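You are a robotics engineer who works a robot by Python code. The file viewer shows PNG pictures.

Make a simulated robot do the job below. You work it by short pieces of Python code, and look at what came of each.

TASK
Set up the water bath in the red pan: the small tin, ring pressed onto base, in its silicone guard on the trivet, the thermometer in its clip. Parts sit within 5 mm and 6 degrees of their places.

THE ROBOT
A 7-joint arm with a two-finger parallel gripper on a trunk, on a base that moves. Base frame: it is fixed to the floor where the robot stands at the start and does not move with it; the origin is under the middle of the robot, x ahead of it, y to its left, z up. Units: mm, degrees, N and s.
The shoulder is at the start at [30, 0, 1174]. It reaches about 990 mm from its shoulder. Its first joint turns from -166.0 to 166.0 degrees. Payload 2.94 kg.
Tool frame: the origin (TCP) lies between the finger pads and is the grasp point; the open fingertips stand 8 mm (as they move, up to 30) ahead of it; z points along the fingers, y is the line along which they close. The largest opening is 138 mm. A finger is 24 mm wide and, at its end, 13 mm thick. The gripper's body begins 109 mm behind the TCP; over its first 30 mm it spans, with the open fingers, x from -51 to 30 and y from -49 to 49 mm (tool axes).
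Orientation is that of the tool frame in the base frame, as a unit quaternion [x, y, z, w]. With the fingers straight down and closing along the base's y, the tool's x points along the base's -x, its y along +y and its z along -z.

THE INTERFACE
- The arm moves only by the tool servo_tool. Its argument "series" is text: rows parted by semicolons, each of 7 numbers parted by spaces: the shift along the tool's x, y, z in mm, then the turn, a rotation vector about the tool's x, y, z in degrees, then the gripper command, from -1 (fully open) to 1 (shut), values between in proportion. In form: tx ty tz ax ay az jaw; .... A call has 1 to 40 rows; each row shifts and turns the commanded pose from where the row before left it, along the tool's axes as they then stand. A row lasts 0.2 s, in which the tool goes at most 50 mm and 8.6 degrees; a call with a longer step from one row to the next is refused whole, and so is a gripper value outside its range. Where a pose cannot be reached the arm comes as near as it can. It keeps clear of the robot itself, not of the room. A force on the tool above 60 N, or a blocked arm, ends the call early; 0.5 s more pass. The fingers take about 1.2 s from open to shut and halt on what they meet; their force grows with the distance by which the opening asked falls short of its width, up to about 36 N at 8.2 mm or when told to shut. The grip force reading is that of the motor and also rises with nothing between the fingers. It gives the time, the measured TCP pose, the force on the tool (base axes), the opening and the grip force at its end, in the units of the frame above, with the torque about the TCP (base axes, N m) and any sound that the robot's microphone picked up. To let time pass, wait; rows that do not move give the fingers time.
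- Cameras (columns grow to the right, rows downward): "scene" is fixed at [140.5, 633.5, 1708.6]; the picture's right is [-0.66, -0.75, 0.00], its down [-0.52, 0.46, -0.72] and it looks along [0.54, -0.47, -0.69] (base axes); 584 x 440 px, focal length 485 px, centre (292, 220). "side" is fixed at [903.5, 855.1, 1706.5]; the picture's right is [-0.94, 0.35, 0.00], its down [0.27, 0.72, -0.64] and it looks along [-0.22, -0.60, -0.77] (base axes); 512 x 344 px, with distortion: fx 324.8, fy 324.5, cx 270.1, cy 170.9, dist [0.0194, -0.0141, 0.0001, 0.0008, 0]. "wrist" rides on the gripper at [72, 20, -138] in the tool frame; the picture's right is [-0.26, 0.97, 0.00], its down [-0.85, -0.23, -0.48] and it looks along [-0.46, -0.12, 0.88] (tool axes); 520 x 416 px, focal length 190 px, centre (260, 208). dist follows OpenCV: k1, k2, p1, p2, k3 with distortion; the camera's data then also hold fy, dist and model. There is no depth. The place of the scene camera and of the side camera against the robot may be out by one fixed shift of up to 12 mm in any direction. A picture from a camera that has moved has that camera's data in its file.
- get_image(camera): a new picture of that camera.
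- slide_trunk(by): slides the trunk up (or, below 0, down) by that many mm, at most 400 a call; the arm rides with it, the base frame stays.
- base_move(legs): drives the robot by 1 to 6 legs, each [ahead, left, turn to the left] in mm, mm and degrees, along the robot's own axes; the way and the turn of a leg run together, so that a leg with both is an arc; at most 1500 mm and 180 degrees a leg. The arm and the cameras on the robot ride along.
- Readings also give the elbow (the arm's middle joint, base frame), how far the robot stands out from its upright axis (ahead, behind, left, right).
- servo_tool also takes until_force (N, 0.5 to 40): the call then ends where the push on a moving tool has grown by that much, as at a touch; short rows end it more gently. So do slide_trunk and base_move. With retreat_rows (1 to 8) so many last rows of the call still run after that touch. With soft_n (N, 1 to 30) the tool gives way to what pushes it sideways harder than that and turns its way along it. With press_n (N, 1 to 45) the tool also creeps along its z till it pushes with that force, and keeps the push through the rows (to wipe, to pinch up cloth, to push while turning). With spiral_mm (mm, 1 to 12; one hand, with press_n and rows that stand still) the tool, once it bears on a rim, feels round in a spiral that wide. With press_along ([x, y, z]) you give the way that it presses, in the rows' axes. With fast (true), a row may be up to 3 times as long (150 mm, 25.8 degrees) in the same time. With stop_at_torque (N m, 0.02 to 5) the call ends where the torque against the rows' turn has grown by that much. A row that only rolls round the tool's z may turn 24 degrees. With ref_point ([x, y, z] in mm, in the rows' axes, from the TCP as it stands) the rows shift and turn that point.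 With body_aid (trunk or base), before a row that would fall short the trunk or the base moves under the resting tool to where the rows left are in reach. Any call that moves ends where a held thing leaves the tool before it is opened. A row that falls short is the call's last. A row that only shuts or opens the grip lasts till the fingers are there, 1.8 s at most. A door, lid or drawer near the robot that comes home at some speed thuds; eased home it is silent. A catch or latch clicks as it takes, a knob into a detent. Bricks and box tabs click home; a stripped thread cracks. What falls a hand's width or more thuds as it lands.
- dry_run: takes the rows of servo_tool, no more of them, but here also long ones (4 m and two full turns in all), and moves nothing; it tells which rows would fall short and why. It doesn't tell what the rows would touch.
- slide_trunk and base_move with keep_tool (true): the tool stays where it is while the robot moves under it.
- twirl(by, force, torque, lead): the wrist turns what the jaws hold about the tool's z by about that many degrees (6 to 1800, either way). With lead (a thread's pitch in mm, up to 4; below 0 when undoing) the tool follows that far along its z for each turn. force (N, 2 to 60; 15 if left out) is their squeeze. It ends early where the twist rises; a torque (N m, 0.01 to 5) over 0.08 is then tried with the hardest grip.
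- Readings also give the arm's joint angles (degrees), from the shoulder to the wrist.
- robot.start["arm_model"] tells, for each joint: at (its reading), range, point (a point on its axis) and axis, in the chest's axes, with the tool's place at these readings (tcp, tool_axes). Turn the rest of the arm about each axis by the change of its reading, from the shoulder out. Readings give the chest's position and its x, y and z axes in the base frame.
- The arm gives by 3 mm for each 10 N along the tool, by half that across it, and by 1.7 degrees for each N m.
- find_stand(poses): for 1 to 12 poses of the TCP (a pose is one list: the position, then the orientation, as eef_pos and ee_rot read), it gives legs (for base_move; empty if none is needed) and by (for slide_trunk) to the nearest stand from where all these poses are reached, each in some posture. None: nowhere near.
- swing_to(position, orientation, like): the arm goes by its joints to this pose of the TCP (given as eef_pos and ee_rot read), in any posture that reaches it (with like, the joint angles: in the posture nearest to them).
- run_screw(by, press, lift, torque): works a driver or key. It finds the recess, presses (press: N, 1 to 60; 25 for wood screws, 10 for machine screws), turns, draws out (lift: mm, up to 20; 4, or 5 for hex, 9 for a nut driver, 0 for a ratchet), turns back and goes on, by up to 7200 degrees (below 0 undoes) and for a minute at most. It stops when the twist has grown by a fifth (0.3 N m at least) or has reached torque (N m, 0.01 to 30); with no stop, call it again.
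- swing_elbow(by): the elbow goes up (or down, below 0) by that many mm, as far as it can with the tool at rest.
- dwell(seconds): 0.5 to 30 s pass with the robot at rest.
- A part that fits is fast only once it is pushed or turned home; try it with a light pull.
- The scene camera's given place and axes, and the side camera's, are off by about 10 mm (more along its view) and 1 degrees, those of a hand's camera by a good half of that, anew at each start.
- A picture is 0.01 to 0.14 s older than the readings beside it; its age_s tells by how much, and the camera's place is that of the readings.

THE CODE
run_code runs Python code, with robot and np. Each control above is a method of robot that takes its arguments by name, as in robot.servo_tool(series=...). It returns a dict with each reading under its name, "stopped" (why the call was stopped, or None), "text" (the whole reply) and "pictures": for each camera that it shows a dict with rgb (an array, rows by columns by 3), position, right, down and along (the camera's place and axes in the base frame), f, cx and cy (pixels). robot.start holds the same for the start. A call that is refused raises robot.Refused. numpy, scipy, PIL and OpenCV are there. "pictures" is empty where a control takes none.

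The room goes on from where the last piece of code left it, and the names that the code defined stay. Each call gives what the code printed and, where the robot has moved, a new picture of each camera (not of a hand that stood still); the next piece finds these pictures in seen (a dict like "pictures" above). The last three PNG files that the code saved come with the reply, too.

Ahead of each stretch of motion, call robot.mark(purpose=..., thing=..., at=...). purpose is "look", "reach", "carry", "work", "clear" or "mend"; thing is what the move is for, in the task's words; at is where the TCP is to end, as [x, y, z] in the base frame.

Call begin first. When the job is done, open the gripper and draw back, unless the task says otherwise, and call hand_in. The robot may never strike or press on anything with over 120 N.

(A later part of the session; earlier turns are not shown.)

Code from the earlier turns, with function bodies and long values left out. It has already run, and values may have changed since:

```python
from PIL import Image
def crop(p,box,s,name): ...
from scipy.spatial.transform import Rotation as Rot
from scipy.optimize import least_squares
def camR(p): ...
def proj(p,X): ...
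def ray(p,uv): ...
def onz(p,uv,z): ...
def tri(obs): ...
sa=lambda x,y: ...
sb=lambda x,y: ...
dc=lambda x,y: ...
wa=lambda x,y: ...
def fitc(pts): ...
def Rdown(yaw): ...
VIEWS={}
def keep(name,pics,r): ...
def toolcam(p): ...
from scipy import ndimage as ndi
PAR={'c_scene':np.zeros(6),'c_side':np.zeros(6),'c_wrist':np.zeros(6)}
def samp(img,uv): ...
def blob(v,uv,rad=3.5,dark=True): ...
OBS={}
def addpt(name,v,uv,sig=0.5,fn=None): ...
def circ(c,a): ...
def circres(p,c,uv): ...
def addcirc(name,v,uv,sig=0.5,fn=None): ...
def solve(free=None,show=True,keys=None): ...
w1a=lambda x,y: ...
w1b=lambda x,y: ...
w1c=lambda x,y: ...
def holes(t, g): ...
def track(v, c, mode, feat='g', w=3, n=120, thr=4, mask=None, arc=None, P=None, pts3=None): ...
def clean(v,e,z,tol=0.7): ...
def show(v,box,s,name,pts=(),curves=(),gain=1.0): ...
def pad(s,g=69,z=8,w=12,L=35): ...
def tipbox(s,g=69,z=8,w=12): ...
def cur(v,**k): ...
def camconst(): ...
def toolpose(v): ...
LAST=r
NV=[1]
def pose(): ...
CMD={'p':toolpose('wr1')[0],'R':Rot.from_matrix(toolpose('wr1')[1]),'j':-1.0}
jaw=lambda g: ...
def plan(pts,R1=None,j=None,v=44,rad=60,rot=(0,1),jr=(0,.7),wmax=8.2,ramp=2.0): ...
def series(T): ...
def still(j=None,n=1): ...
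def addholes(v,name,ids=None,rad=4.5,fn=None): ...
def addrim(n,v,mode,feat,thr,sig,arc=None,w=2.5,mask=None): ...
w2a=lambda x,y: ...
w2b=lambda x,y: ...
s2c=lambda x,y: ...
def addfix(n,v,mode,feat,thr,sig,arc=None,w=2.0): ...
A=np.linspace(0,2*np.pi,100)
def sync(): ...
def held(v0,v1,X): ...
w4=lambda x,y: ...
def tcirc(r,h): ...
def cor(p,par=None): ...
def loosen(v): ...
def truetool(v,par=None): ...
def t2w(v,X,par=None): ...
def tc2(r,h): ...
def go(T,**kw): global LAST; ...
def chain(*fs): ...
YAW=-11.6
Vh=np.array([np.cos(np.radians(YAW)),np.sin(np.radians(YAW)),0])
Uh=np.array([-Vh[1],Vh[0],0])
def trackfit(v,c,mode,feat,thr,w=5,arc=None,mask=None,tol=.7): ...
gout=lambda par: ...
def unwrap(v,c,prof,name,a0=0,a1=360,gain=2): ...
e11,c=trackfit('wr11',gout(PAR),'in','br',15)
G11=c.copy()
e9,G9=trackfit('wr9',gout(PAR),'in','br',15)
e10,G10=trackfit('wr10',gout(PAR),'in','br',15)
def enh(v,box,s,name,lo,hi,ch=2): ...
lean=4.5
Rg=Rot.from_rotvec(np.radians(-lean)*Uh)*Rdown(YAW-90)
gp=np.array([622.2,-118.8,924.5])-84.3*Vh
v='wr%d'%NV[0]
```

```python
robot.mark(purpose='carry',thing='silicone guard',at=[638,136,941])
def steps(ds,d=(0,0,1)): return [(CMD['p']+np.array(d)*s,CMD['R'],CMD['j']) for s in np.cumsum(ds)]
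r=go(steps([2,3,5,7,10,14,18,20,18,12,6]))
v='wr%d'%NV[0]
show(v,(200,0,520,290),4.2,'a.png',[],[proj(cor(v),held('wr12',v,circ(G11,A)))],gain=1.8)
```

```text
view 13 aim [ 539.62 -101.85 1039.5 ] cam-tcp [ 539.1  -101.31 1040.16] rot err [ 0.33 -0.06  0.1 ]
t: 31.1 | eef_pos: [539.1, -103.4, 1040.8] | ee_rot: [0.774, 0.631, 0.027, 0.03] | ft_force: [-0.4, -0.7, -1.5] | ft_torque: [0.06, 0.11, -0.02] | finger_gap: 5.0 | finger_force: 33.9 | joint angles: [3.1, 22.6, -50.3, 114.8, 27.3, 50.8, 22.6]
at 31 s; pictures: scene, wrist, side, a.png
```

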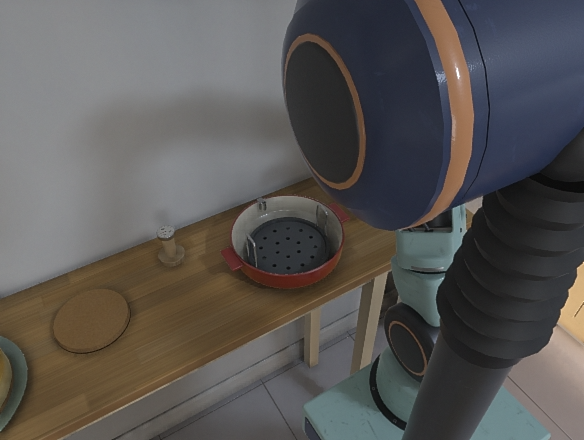

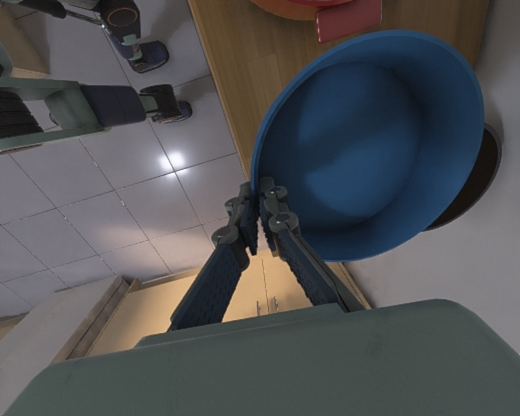

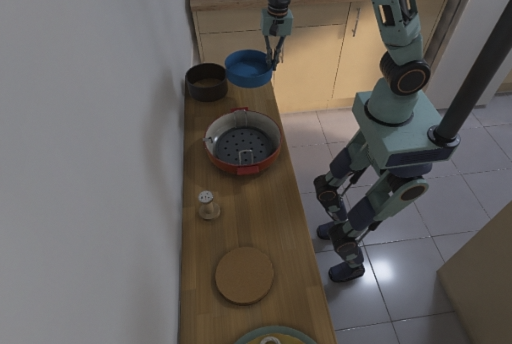

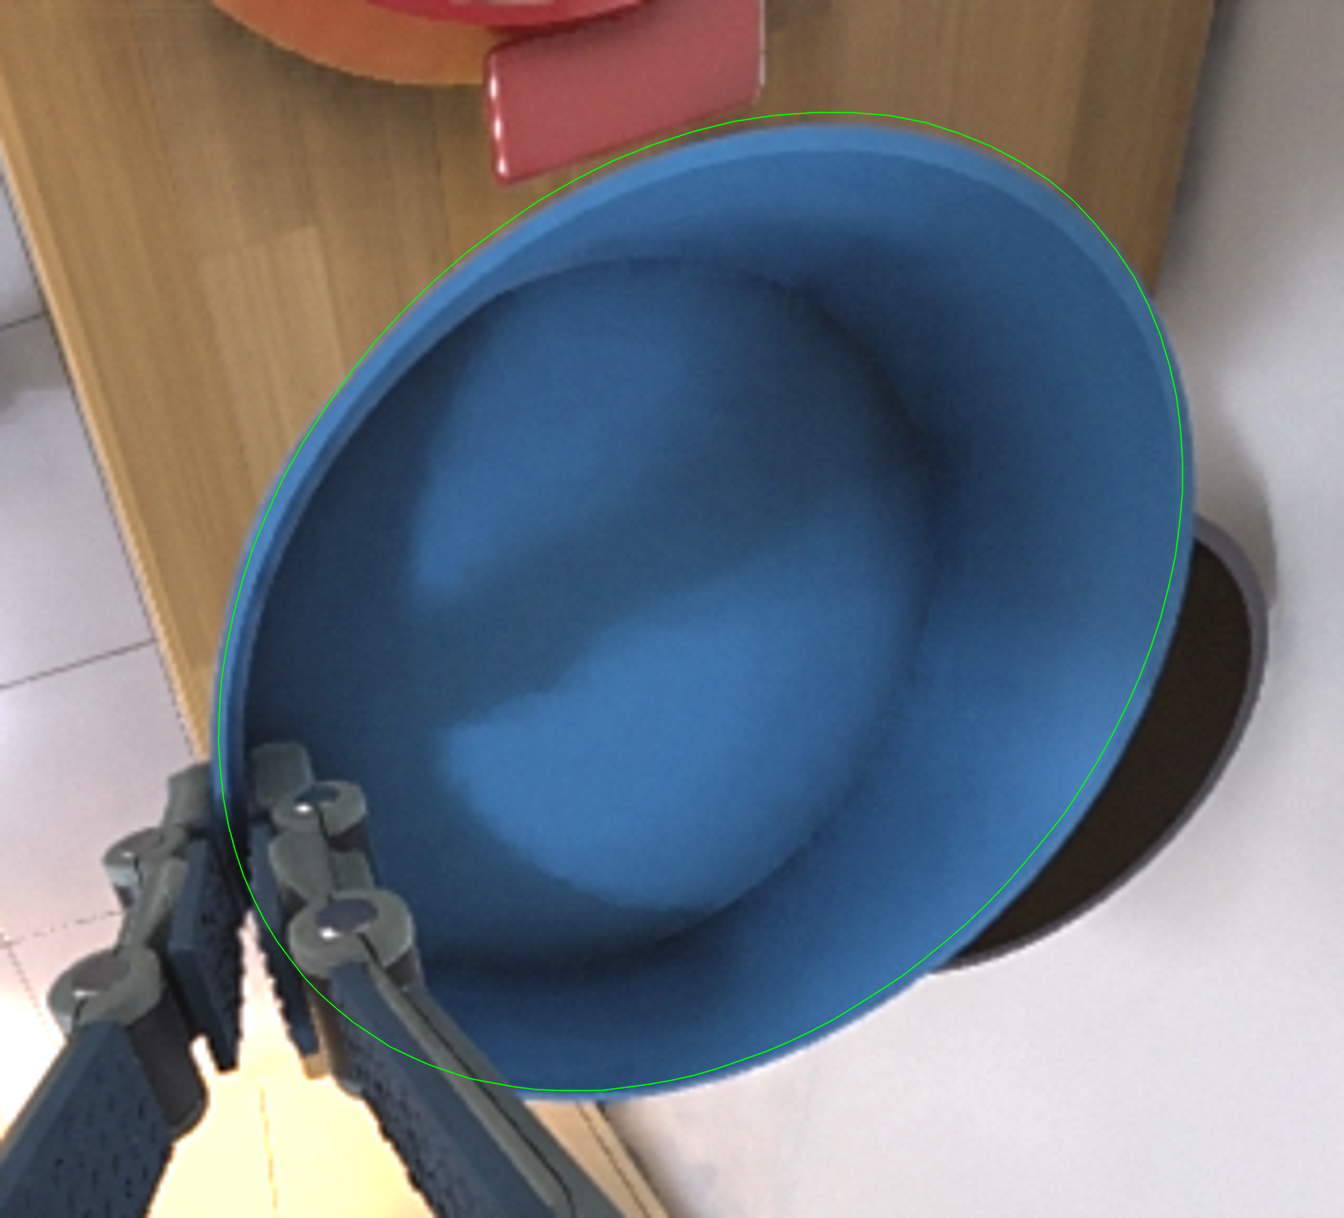

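```python
def c3(x,rr,a,h=0): return x[:3]+Rot.from_rotvec(np.radians([x[3],x[4],0])).apply(circ([0,0,h,rr],a))
def res3(p,x,rr,uv,h=0):
    Rm=Rot.from_rotvec(np.radians([x[3],x[4],0])).as_matrix(); q=dict(p); q['position']=Rm.T@(p['position']-x[:3]); q['right'],q['down'],q['along']=camR(p)@Rm
    return circres(q,[0,0,h,rr],uv)
def fit3(x0,specs,ws=(5,2,1.2),prior=None):
    x=np.array(x0,float)
    for w in ws:
        Es=[track(v,c3(x,0,np.zeros(1),h)[0],mode,feat,w=w if v[:2]=='wr' else min(w,2),thr=thr,arc=arc,pts3=lambda a:c3(x,rr,a,h)) for v,rr,h,mode,feat,thr,arc in specs]
        s=least_squares(lambda y:np.concatenate([res3(cor(sp[0]),y,sp[1],e,sp[2]) for sp,e in zip(specs,Es) if len(e)]+[(y-x0)/(prior if prior is not None else 100)]),x,loss='cauchy',f_scale=.4); x=s.x
    print('fit',x,[len(e) for e in Es],'med',np.median(np.abs(s.fun)).round(2)); return x,Es
x9,_=fit3([622.5,-120,924.6,0,0],[('wr9',85.8,0,'in','br',12,None)])
x12,_=fit3([622,-120,926,0,0],[('wr12',85.8,0,'in','br',12,None)])
xg,Es=fit3([622,-120,1040,0,0],[('wr13',85.8,0,'in','br',12,None)])
show('si13',(215,30,305,115),12,'a.png',[],[proj(cor('si13'),c3(xg,85.8,A)),proj(cor('si13'),c3(xg,83,A,-46))],gain=1.8)
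```

```text
fit [ 622.61 -119.83  924.57   -0.33    0.03] [109] med 0.09
fit [ 619.74 -119.42  926.9    -0.4    -1.39] [97] med 0.1
fit [ 619.59 -118.03 1042.96   -0.19   -2.09] [95] med 0.11
at 31 s; pictures: a.png
```

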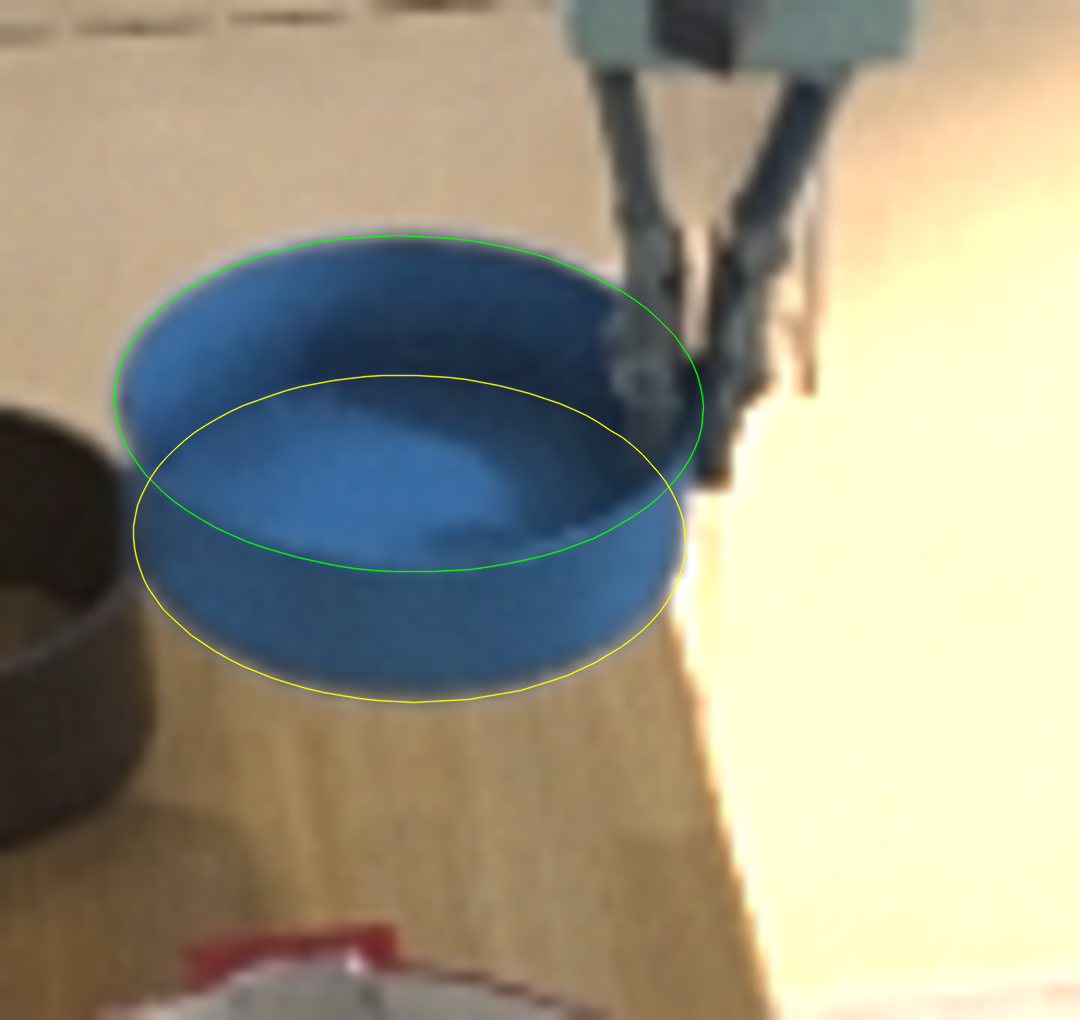

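```python
def place(v,x,centre):
    t,R=toolpose(v); lev=Rot.from_rotvec(np.radians([x[3],x[4],0])).inv(); return np.array(centre,float)-lev.apply(x[:3]-t), lev*Rot.from_matrix(R)
xg2=xg.copy(); xg2[3]+=.2
tp,Rp=place('wr13',xg2,[720.6,119.0,1029]); print(tp)
r=go(plan([tp+[-8,-20,14],tp],Rp,v=30,ramp=2.5))
v='wr%d'%NV[0]
xg,Es=fit3([720.6,119,1029,0,0],[(v,85.8,0,'in','br',12,None)])
HT=np.array([PAR[k] for k in ('hL1','hL2','hR1','hR2')])-PAR['triv'][:3]+PAR['triv3'][:3]
show(v,(150,0,520,290),3.7,'a.png',[proj(cor(v),HT)],[proj(cor(v),q) for q in (c3(xg,85.8,A),circ(PAR['pan'],A))],gain=1.8)
v='si%d'%NV[0]; show(v,(190,70,310,190),9,'b.png',[proj(cor(v),HT)],[proj(cor(v),q) for q in (c3(xg,85.8,A),circ(PAR['pan'],A))],gain=1.8)
v='sc%d'%NV[0]; show(v,(210,150,370,300),7,'c.png',[proj(cor(v),HT)],[proj(cor(v),q) for q in (c3(xg,85.8,A),circ(PAR['pan'],A))],gain=1.8)
```

```text
[ 640.06  135.72 1029.14]
view 14 aim [ 640.06  135.72 1029.14] cam-tcp [ 642.67  136.5  1026.33] rot err [ 0.1  -0.11  0.23]
t: 33.8 | eef_pos: [641.6, 135.1, 1026.6] | ee_rot: [0.773, 0.634, 0.015, 0.018] | ft_force: [-0.4, 0.3, -1.9] | ft_torque: [0.02, 0.11, 0.02] | finger_gap: 5.0 | finger_force: 34.1 | joint angles: [-34.9, 13.4, -46.0, 125.9, 14.8, 43.1, 69.9]
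fit [ 722.84  120.09 1026.92    0.27    0.22] [96] med 0.11
at 34 s; pictures: scene, wrist, side, a.png, b.png, c.png
```

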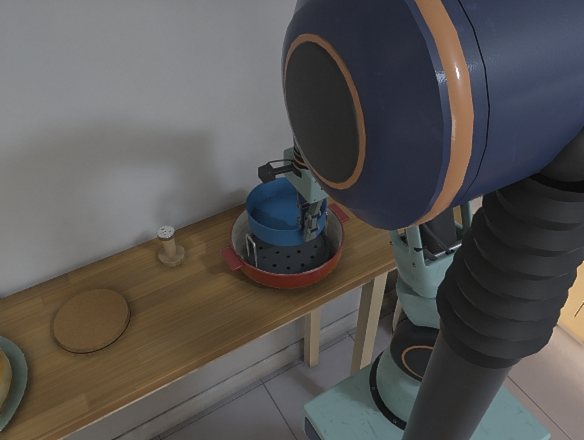

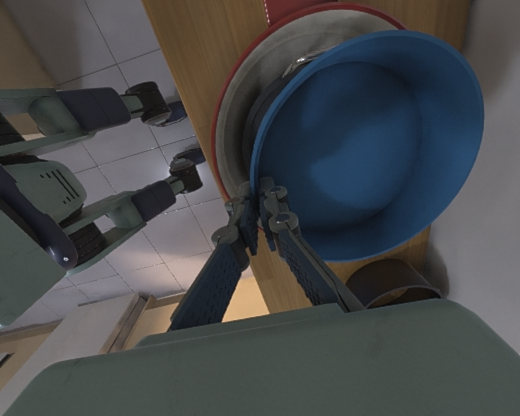

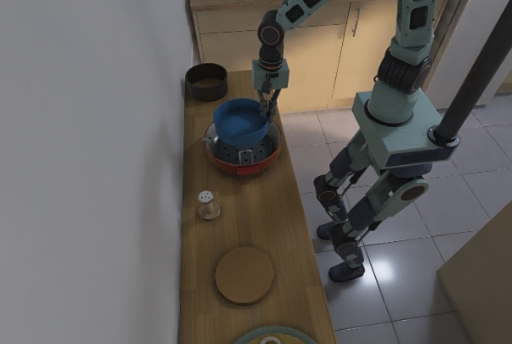

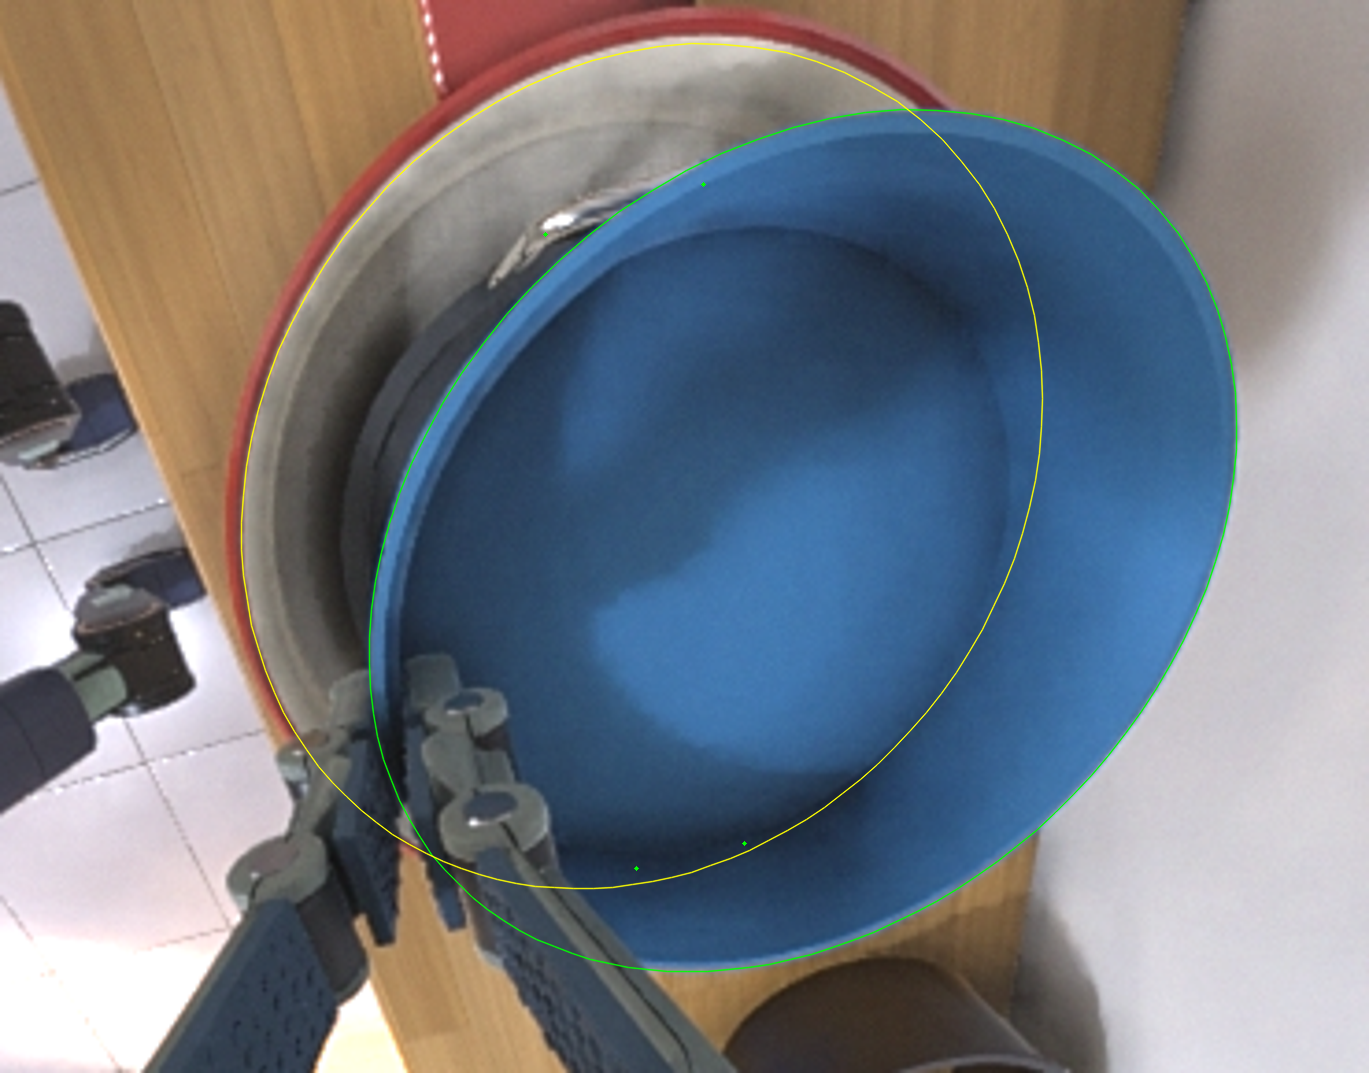

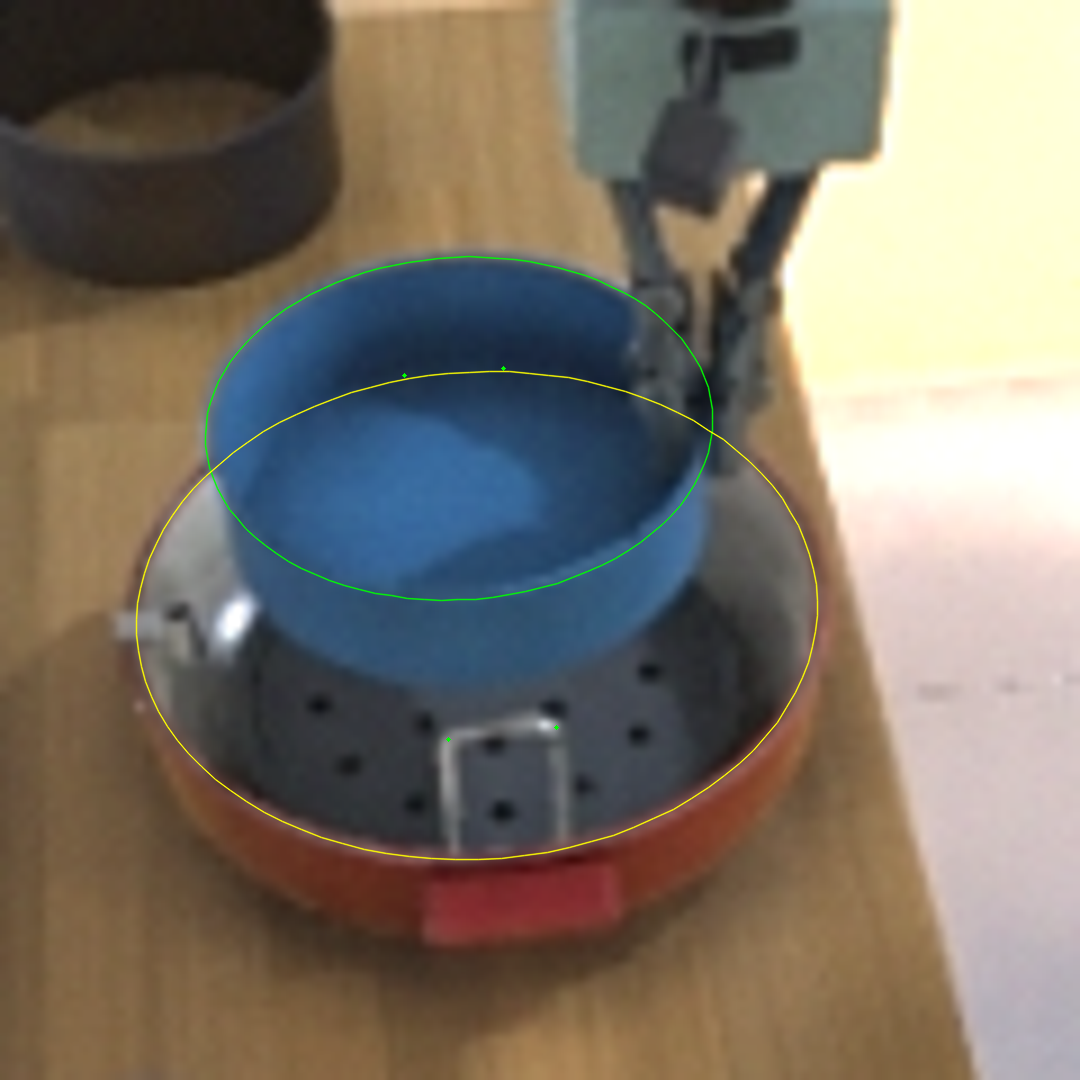

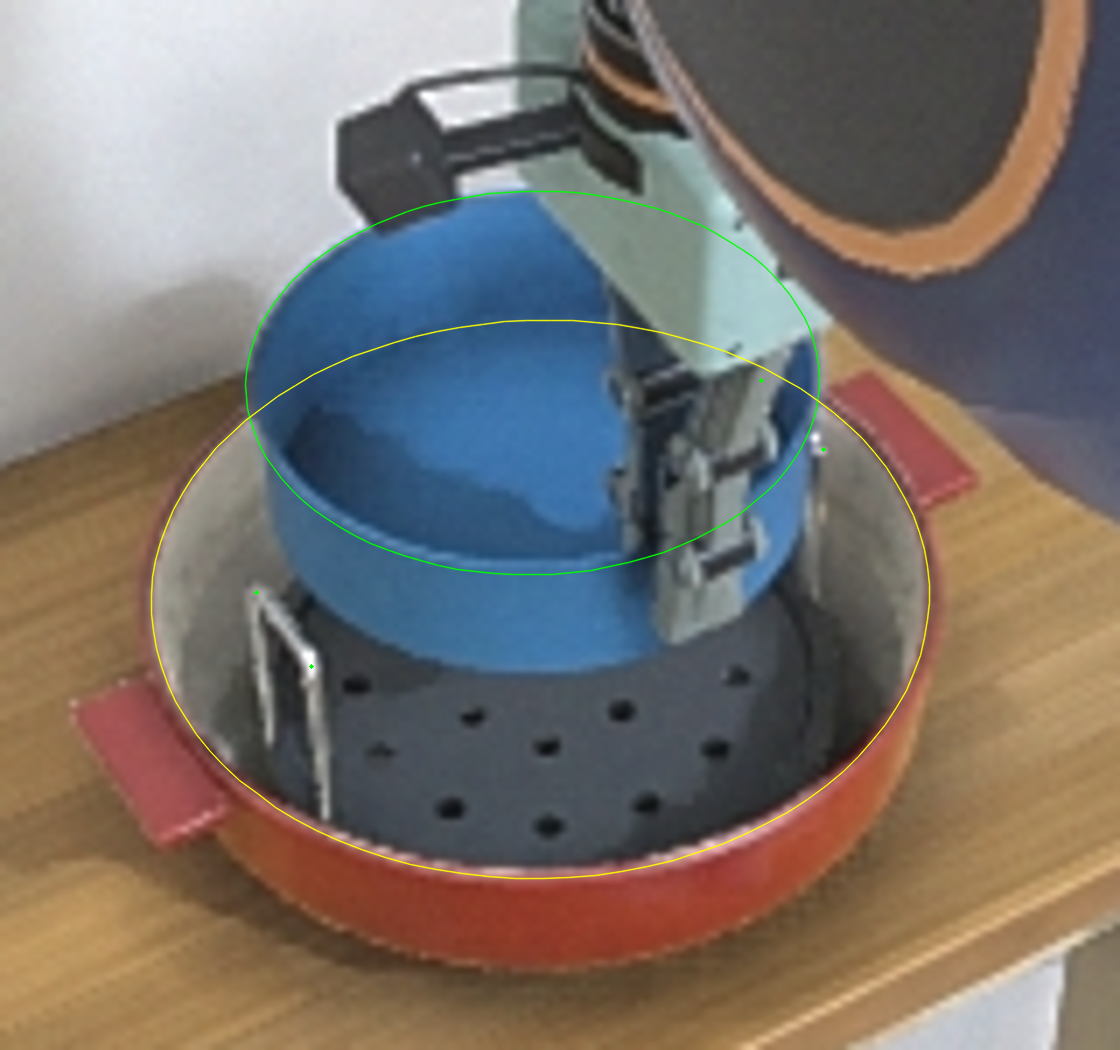

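```python
p=CMD['p']+[-.3,1.0,0]
r=go(plan([[p[0],p[1],1015],[p[0],p[1],955]],v=14,rad=8,ramp=1.5))
def relpan(v,x0,rr,spec):
    xp,_=fit3([*PAR['pan'][:3],0,0],[(v,PAR['pan'][3],0,'in','G',15,[(70,230)])],ws=(3,2,1.2),prior=np.array([100,100,.5,.05,.05]))
    xg,Es=fit3(x0,[(v,rr,0,*spec)]); print('rel to pan',xg[:3]-xp[:3]); return xp,xg
v='wr%d'%NV[0]
xp,xg=relpan(v,[721.5,120.5,955,0,0],85.8,('in','br',12,None)); print('trivet rel',PAR['triv3'][:3]-PAR['pan'][:3])
show(v,(150,0,520,290),3.7,'a.png',[proj(cor(v),HT)],[proj(cor(v),q) for q in (c3(xg,85.8,A),c3(xp,PAR['pan'][3],A))],gain=1.8)
```

```text
view 15 aim [639.76 136.72 955.  ] cam-tcp [639.76 135.18 954.42] rot err [ 0.09 -0.14  0.24]
t: 35.6 | eef_pos: [638.4, 135.3, 954.4] | ee_rot: [0.773, 0.634, 0.015, 0.018] | ft_force: [-0.3, -1.1, -0.8] | ft_torque: [0.02, 0.12, 0.01] | finger_gap: 5.0 | finger_force: 34.8 | joint angles: [-26.2, 22.9, -37.7, 129.5, 27.2, 32.3, 58.6]
fit [721.24 120.31 940.75  -0.     0.  ] [35] med 0.09
fit [719.87 118.82 955.2    0.24   0.11] [95] med 0.09
rel to pan [-1.36 -1.49 14.44]
trivet rel [ -0.6   -1.37 -50.15]
at 36 s; pictures: scene, wrist, side, a.png
```

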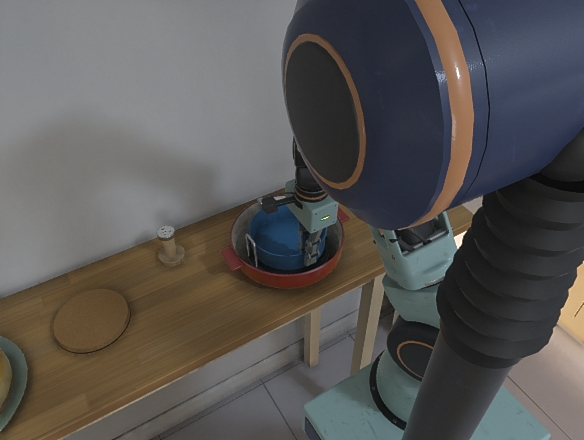

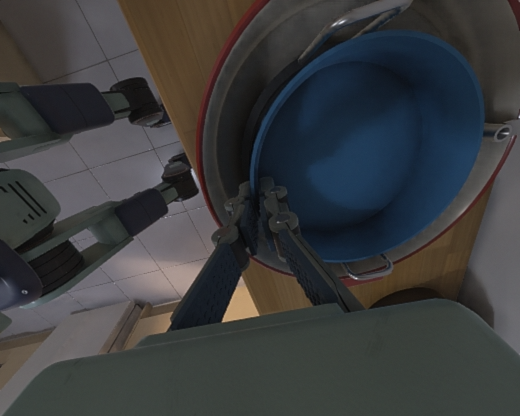

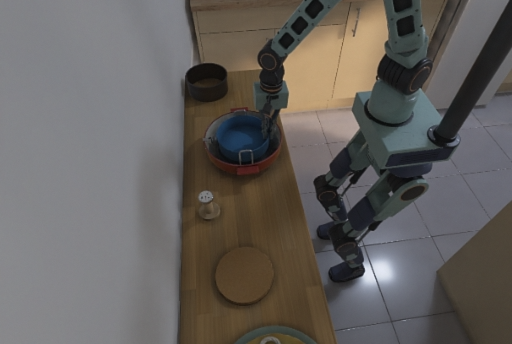

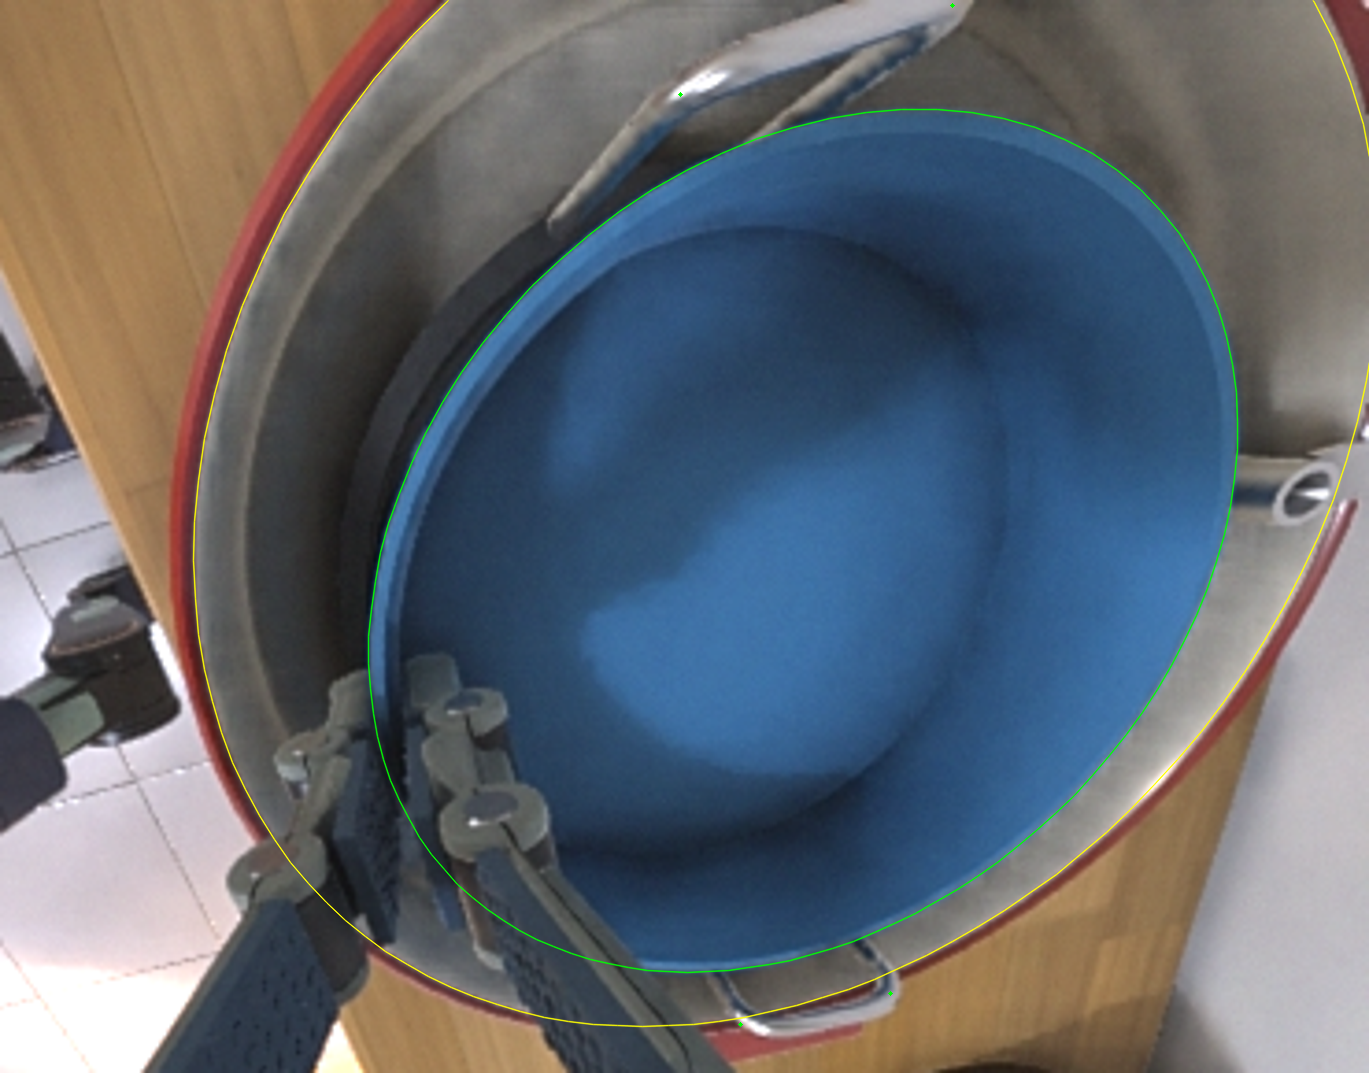

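```python
p=CMD['p']+[.3,0,0]
r=go(plan([[p[0],p[1],932]],v=3.2,ramp=0),until_force=3)
v='wr%d'%NV[0]
xp,xg=relpan(v,[720.5,119.5,toolpose(v)[0][2]+.7,0,0],85.8,('in','br',12,None)); print(CMD['p'])
```

```text
view 16 aim [640.06 136.72 932.  ] cam-tcp [641.64 136.59 938.11] rot err [ 0.05 -0.28  0.2 ]
t: 37.6 | eef_pos: [639.5, 135.6, 937.5] | ee_rot: [0.773, 0.633, 0.016, 0.019] | ft_force: [-1.0, 0.0, -1.2] | ft_torque: [0.0, -0.04, -0.05] | finger_gap: 5.0 | finger_force: 35.0 | joint angles: [-24.0, 25.0, -35.1, 129.8, 30.1, 29.9, 56.3] | stopped in row 8: the force on the tool changed by as much as was asked; the commanded pose now lies on the row's line, as far along as the tool got
fit [721.44 120.67 941.18  -0.     0.  ] [33] med 0.09
fit [721.75 120.22 939.21   0.13  -0.11] [95] med 0.09
rel to pan [ 0.31 -0.45 -1.97]
[639.98 136.72 938.09]
at 38 s; pictures: scene, wrist, side
```

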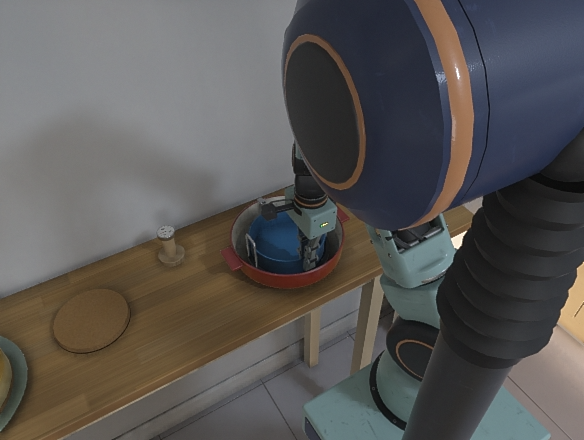

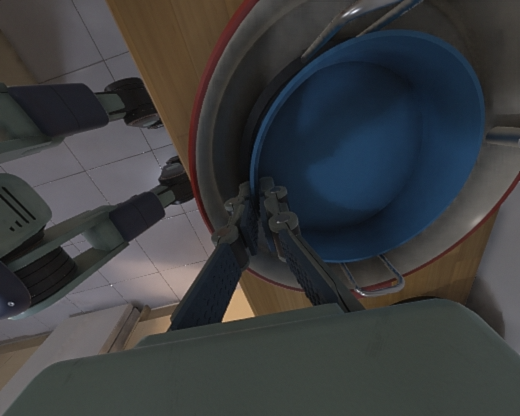

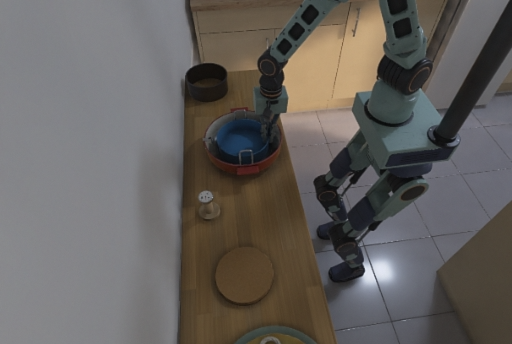

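```python
robot.mark(purpose='clear',thing='silicone guard',at=[638,137,985])
p=CMD['p'].copy()
r=go(chain(lambda:still(jaw(19)),lambda:plan([p+[0,0,48]-2*Vh],v=22,ramp=.5)))
gp=np.array([757.5,-239.5,0])-77.7*Vh
robot.mark(purpose='reach',thing='ring of the small tin',at=[float(gp[0]),float(gp[1]),956])
r=go(plan([[642,110,1025],gp+[0,20,1025],gp+[0,0,998]],Rdown(YAW-90),jaw(28),v=40,rad=30))
v='wr%d'%NV[0]
show(v,(200,0,520,290),4.2,'a.png',[],[proj(cor(v),circ(q,A)) for q in (PAR['ring'],[*PAR['ring'][:2],876,76.3])],gain=2)
```

```text
view 17 aim [638.02 137.12 986.09] cam-tcp [638.74 136.82 988.51] rot err [ 0.18 -0.38 -0.25]
t: 39.0 | eef_pos: [638.2, 136.4, 987.7] | ee_rot: [0.776, 0.63, 0.015, 0.019] | ft_force: [-0.5, -0.8, 0.2] | ft_torque: [-0.01, -0.03, -0.02] | finger_gap: 18.7 | finger_force: 0.0 | joint angles: [-30.6, 18.1, -42.0, 128.9, 21.3, 36.6, 64.5]
view 18 aim [ 681.39 -223.88  998.  ] cam-tcp [ 683.5  -225.05  997.15] rot err [ 0.21 -0.37  0.12]
t: 41.9 | eef_pos: [680.4, -227.1, 997.2] | ee_rot: [0.775, 0.632, 0.003, 0.002] | ft_force: [1.1, -0.1, 0.2] | ft_torque: [0.02, 0.03, -0.03] | finger_gap: 27.7 | finger_force: 0.0 | joint angles: [19.6, 53.0, -37.4, 68.3, 31.9, 68.5, 33.8]
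at 42 s; pictures: scene, wrist, side, a.png
```

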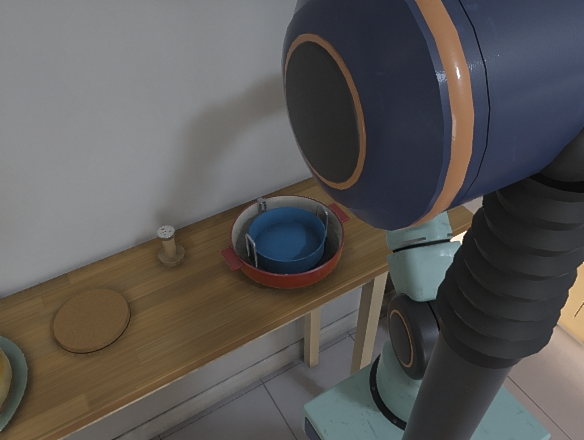

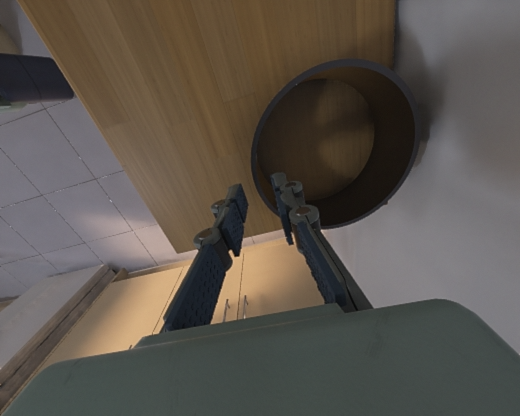

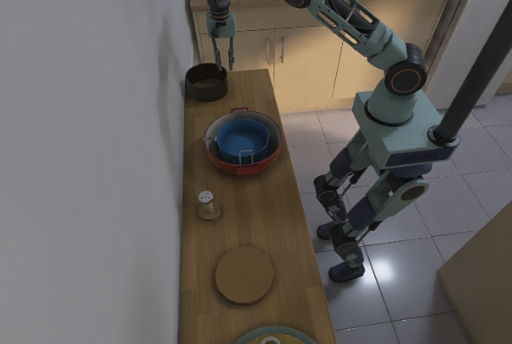

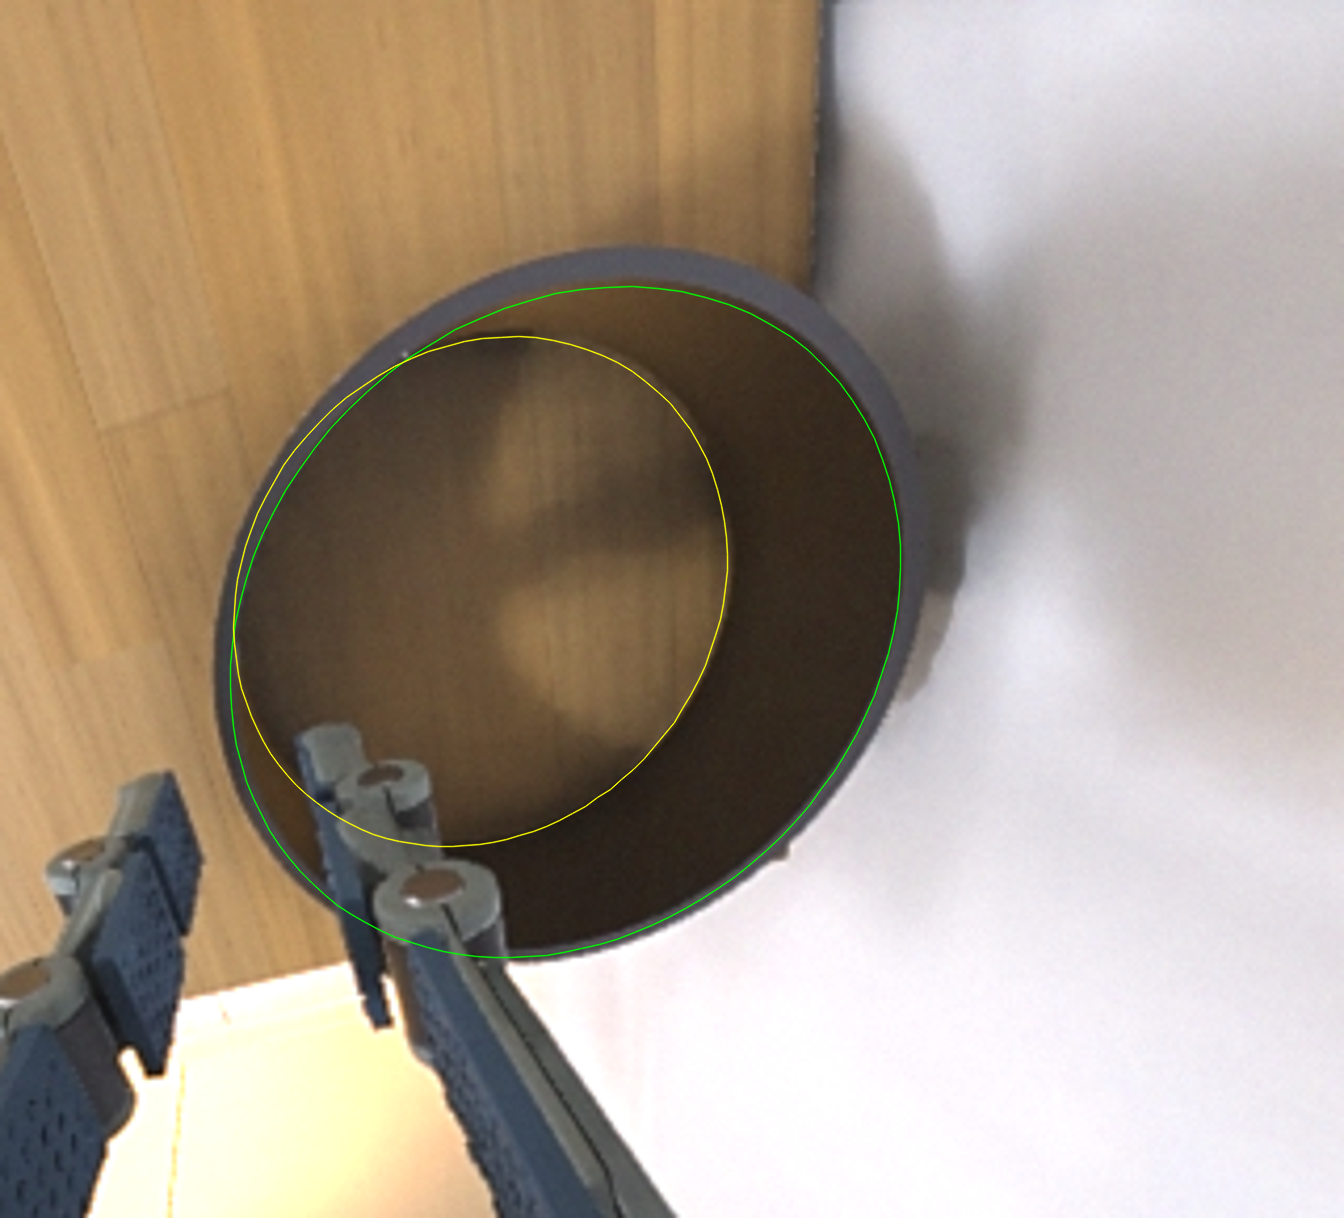

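```python
loosen('wr18')
PAR['ring']=np.array([758,-239,947.8,76.3]); PAR['rout']=np.array([80.5]); PAR['rbot']=np.array([876.,76.5])
rout=lambda par:np.r_[par['ring'][:3],par['rout']]; rbot=lambda par:np.r_[par['ring'][:2],par['rbot']]
E={}
for v,a_in,a_out,a_bot in (('wr18',[(-90,190)],[(60,190)],[(-80,50)]),('wr11',None,[(70,220)],[(-70,20)]),('wr9',None,[(90,220)],[(-70,0)]),('wr5',None,[(40,150)],None),('wr0',None,[(100,200)],[(-70,30)]),('sc0',None,[(60,190)],[(-100,-10)])):
    e=track(v,PAR['ring'],'out','br',w=2,thr=3,arc=a_in); e,c=clean(v,e,947.8); addcirc('ring',v,e,.5); E[v]=[e]; print(v,'in',len(e),c)
    e=track(v,rout(PAR),'in','br',w=2,thr=3,arc=a_out); e,c=clean(v,e,947.8); addcirc('rout',v,e,.5,fn=rout); E[v].append(e); print(v,'out',len(e),c)
    if a_bot:
        e=track(v,rbot(PAR),'in','R',w=2,thr=3,arc=a_bot); e,c=clean(v,e,876); addcirc('rbot',v,e,.5,fn=rbot); E[v].append(e); print(v,'bot',len(e),c)
for k in list(OBS):
    if k[0] in('ring','rout') and k[1] in ('wr0','sc0','wr5'): del OBS[k]
solve(free=['ring','rout','rbot','d_wr18','d_wr11'],keys=[k for k in OBS if k[0] in('ring','rout','rbot')])
for v,box,n in (('wr18',(240,45,440,240),'a.png'),('wr11',(360,100,520,260),'b.png')):
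    show(v,box,6,n,E[v],[proj(cor(v),circ(q,A)) for q in (PAR['ring'],rout(PAR),rbot(PAR))],gain=2.2)
```

```text
wr18 in 91 [ 758.56 -237.83  947.8    75.45]
wr18 out 43 [ 758.56 -237.62  947.8    80.21]
wr18 bot 38 [ 759.31 -238.59  876.     76.26]
wr11 in 93 [ 757.27 -237.09  947.8    75.16]
wr11 out 30 [ 756.78 -236.98  947.8    80.46]
wr11 bot 30 [ 758.59 -238.54  876.     76.67]
wr9 in 56 [ 756.41 -237.97  947.8    75.18]
wr9 out 16 [ 755.59 -236.93  947.8    79.51]
wr9 bot 19 [ 758.52 -241.52  876.     75.39]
wr5 in 61 [ 757.59 -236.19  947.8    74.13]
wr5 out 11 [ 754.25 -228.88  947.8    75.81]
wr0 in 116 [ 754.86 -238.1   947.8    73.64]
wr0 out 18 [ 750.5  -235.27  947.8    78.85]
wr0 bot 34 [ 758.76 -239.14  876.     74.65]
sc0 in 117 [ 756.33 -236.44  947.8    74.15]
sc0 out 25 [ 754.94 -233.44  947.8    80.78]
sc0 bot 30 [ 755.81 -236.96  876.     77.34]
ring [ 756.96 -238.14  947.39   75.41] +- [0.77 0.78 0.68 0.33]
rout [80.57] +- [0.36]
rbot [877.86  75.65] +- [1.02 0.48]
d_wr18 [-1.63 -0.19 -0.13 -0.    0.1  -0.02] +- [0.61 0.49 0.42 0.1  0.12 0.12]
d_wr11 [-0.06 -0.47  0.06 -0.05  0.1  -0.07] +- [0.37 0.46 0.49 0.09 0.08 0.1 ]
{'ring/wr18': 0.2, 'rout/wr18': 0.2, 'rbot/wr18': 0.2, 'ring/wr11': 0.2, 'rout/wr11': 0.3, 'rbot/wr11': 0.2, 'ring/wr9': 0.3, 'rout/wr9': 0.5, 'rbot/wr9': 0.5, 'rbot/wr0': 0.4, 'rbot/sc0': 0.7}
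at 42 s; pictures: a.png, b.png
```

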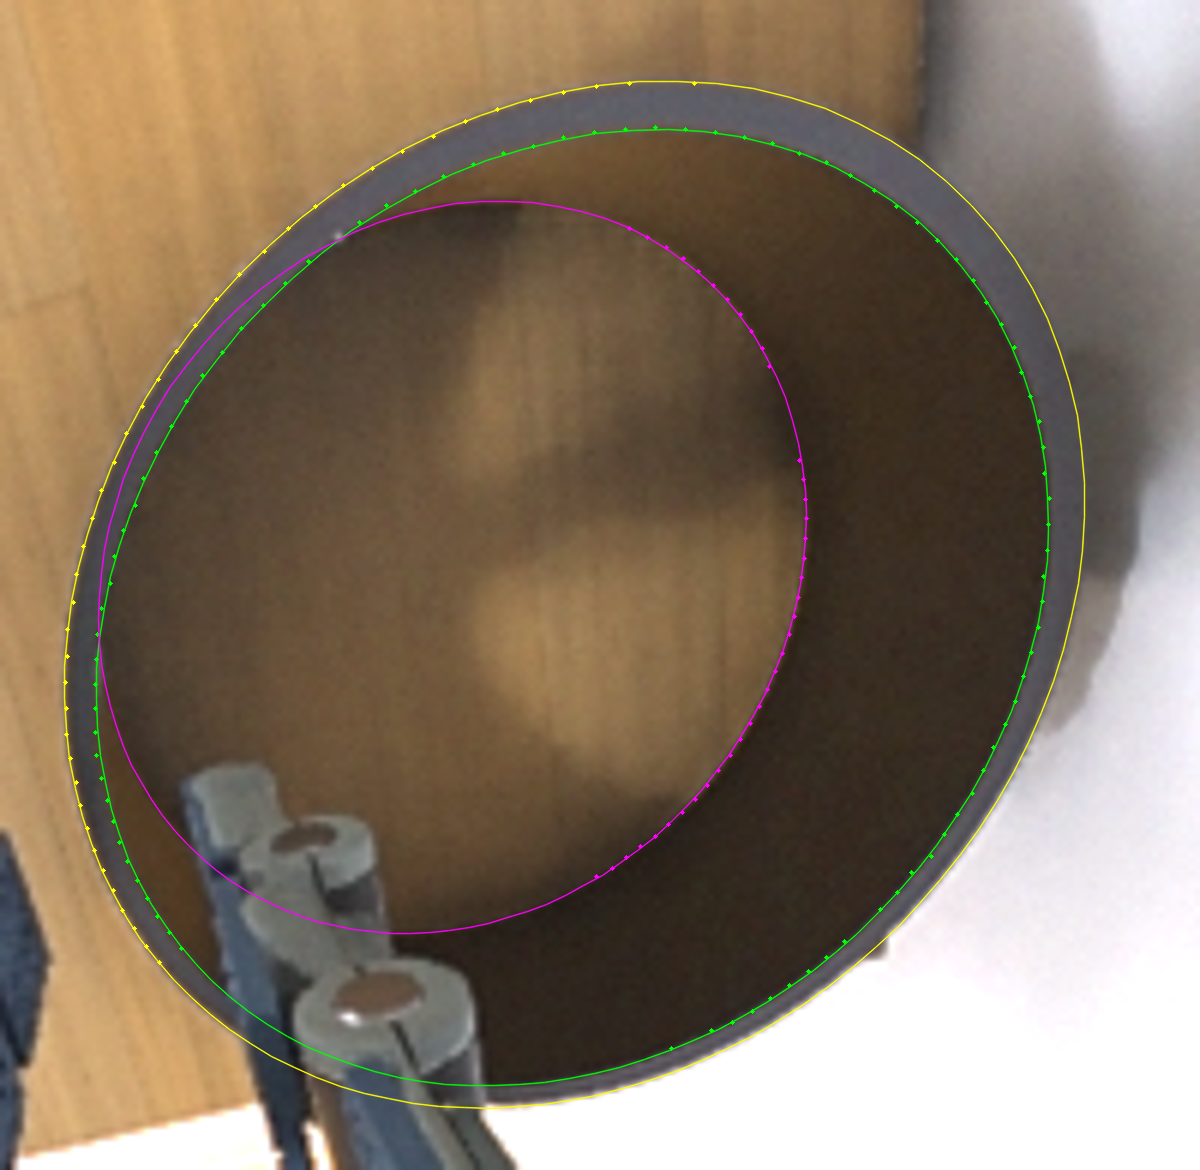

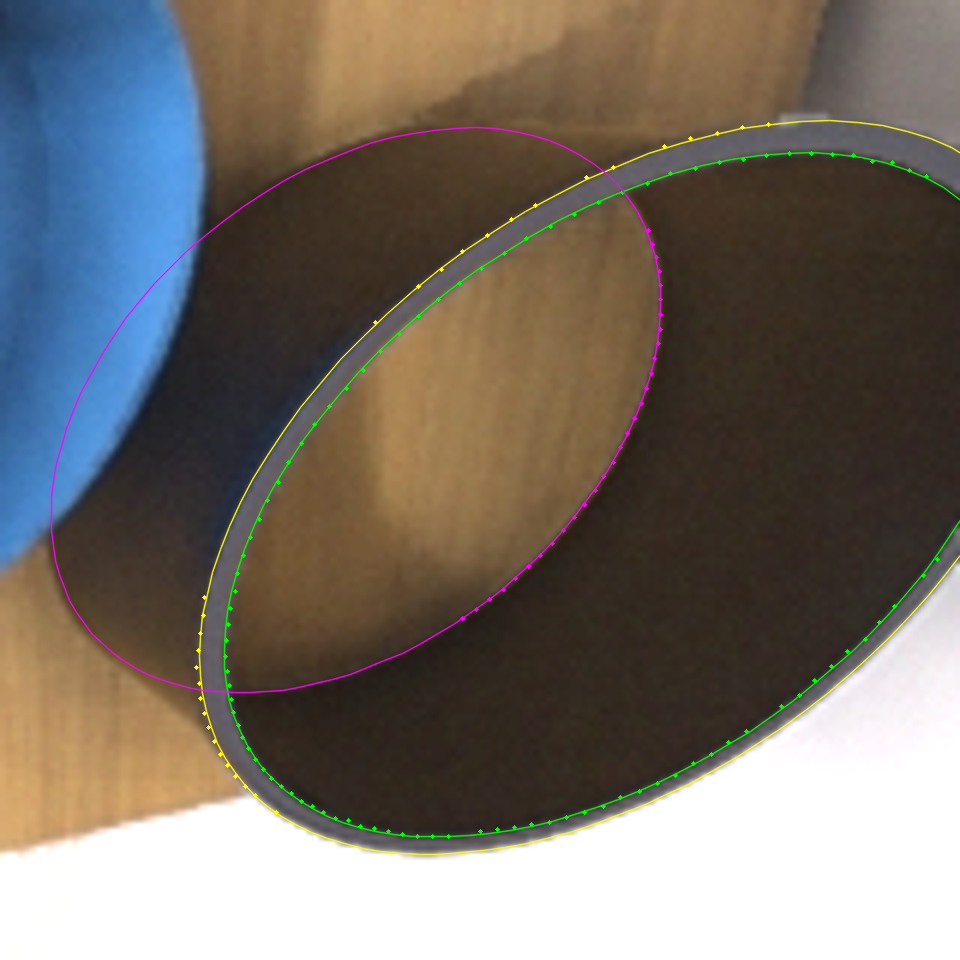

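```python
gp=np.array([681.3,-222.2,956.3])
r=go(chain(lambda:plan([gp],None,jaw(20),v=16,jr=(0,1),ramp=1.5),lambda:still(1.0,3)))
v='wr%d'%NV[0]
def ringfit(v,x0,bot=None,ws=(4,2,1.2)):
    sp=[(v,75.4,0,'out','br',3,[(-90,150)])]
    if bot: sp.append((v,75.7,-69.6,*bot))
    return fit3(x0,sp,ws=ws)
xr,Es=ringfit(v,[757,-238,947.4,0,0],('in','R',3,[(-80,50)]))
show(v,(200,0,520,290),4.2,'a.png',Es,[proj(cor(v),c3(xr,*q)) for q in ((75.4,A,0),(75.7,A,-69.6))],gain=2)
```

```text
view 19 aim [ 681.3 -222.2  956.3] cam-tcp [ 682.18 -222.69  956.62] rot err [-0.06 -0.61  0.12]
t: 44.2 | eef_pos: [681.2, -222.9, 955.5] | ee_rot: [0.775, 0.632, 0.004, 0.005] | ft_force: [-0.3, 0.6, 0.9] | mean force: [-0.02, 0.05, 0.69] | ft_torque: [-0.07, -0.24, -0.01] | finger_gap: 5.4 | finger_force: 34.8 | joint angles: [19.6, 55.2, -35.8, 71.4, 33.2, 63.0, 32.8]
fit [ 758.4  -238.44  949.14    0.06    0.23] [80, 39] med 0.1
at 44 s; pictures: scene, wrist, side, a.png
```

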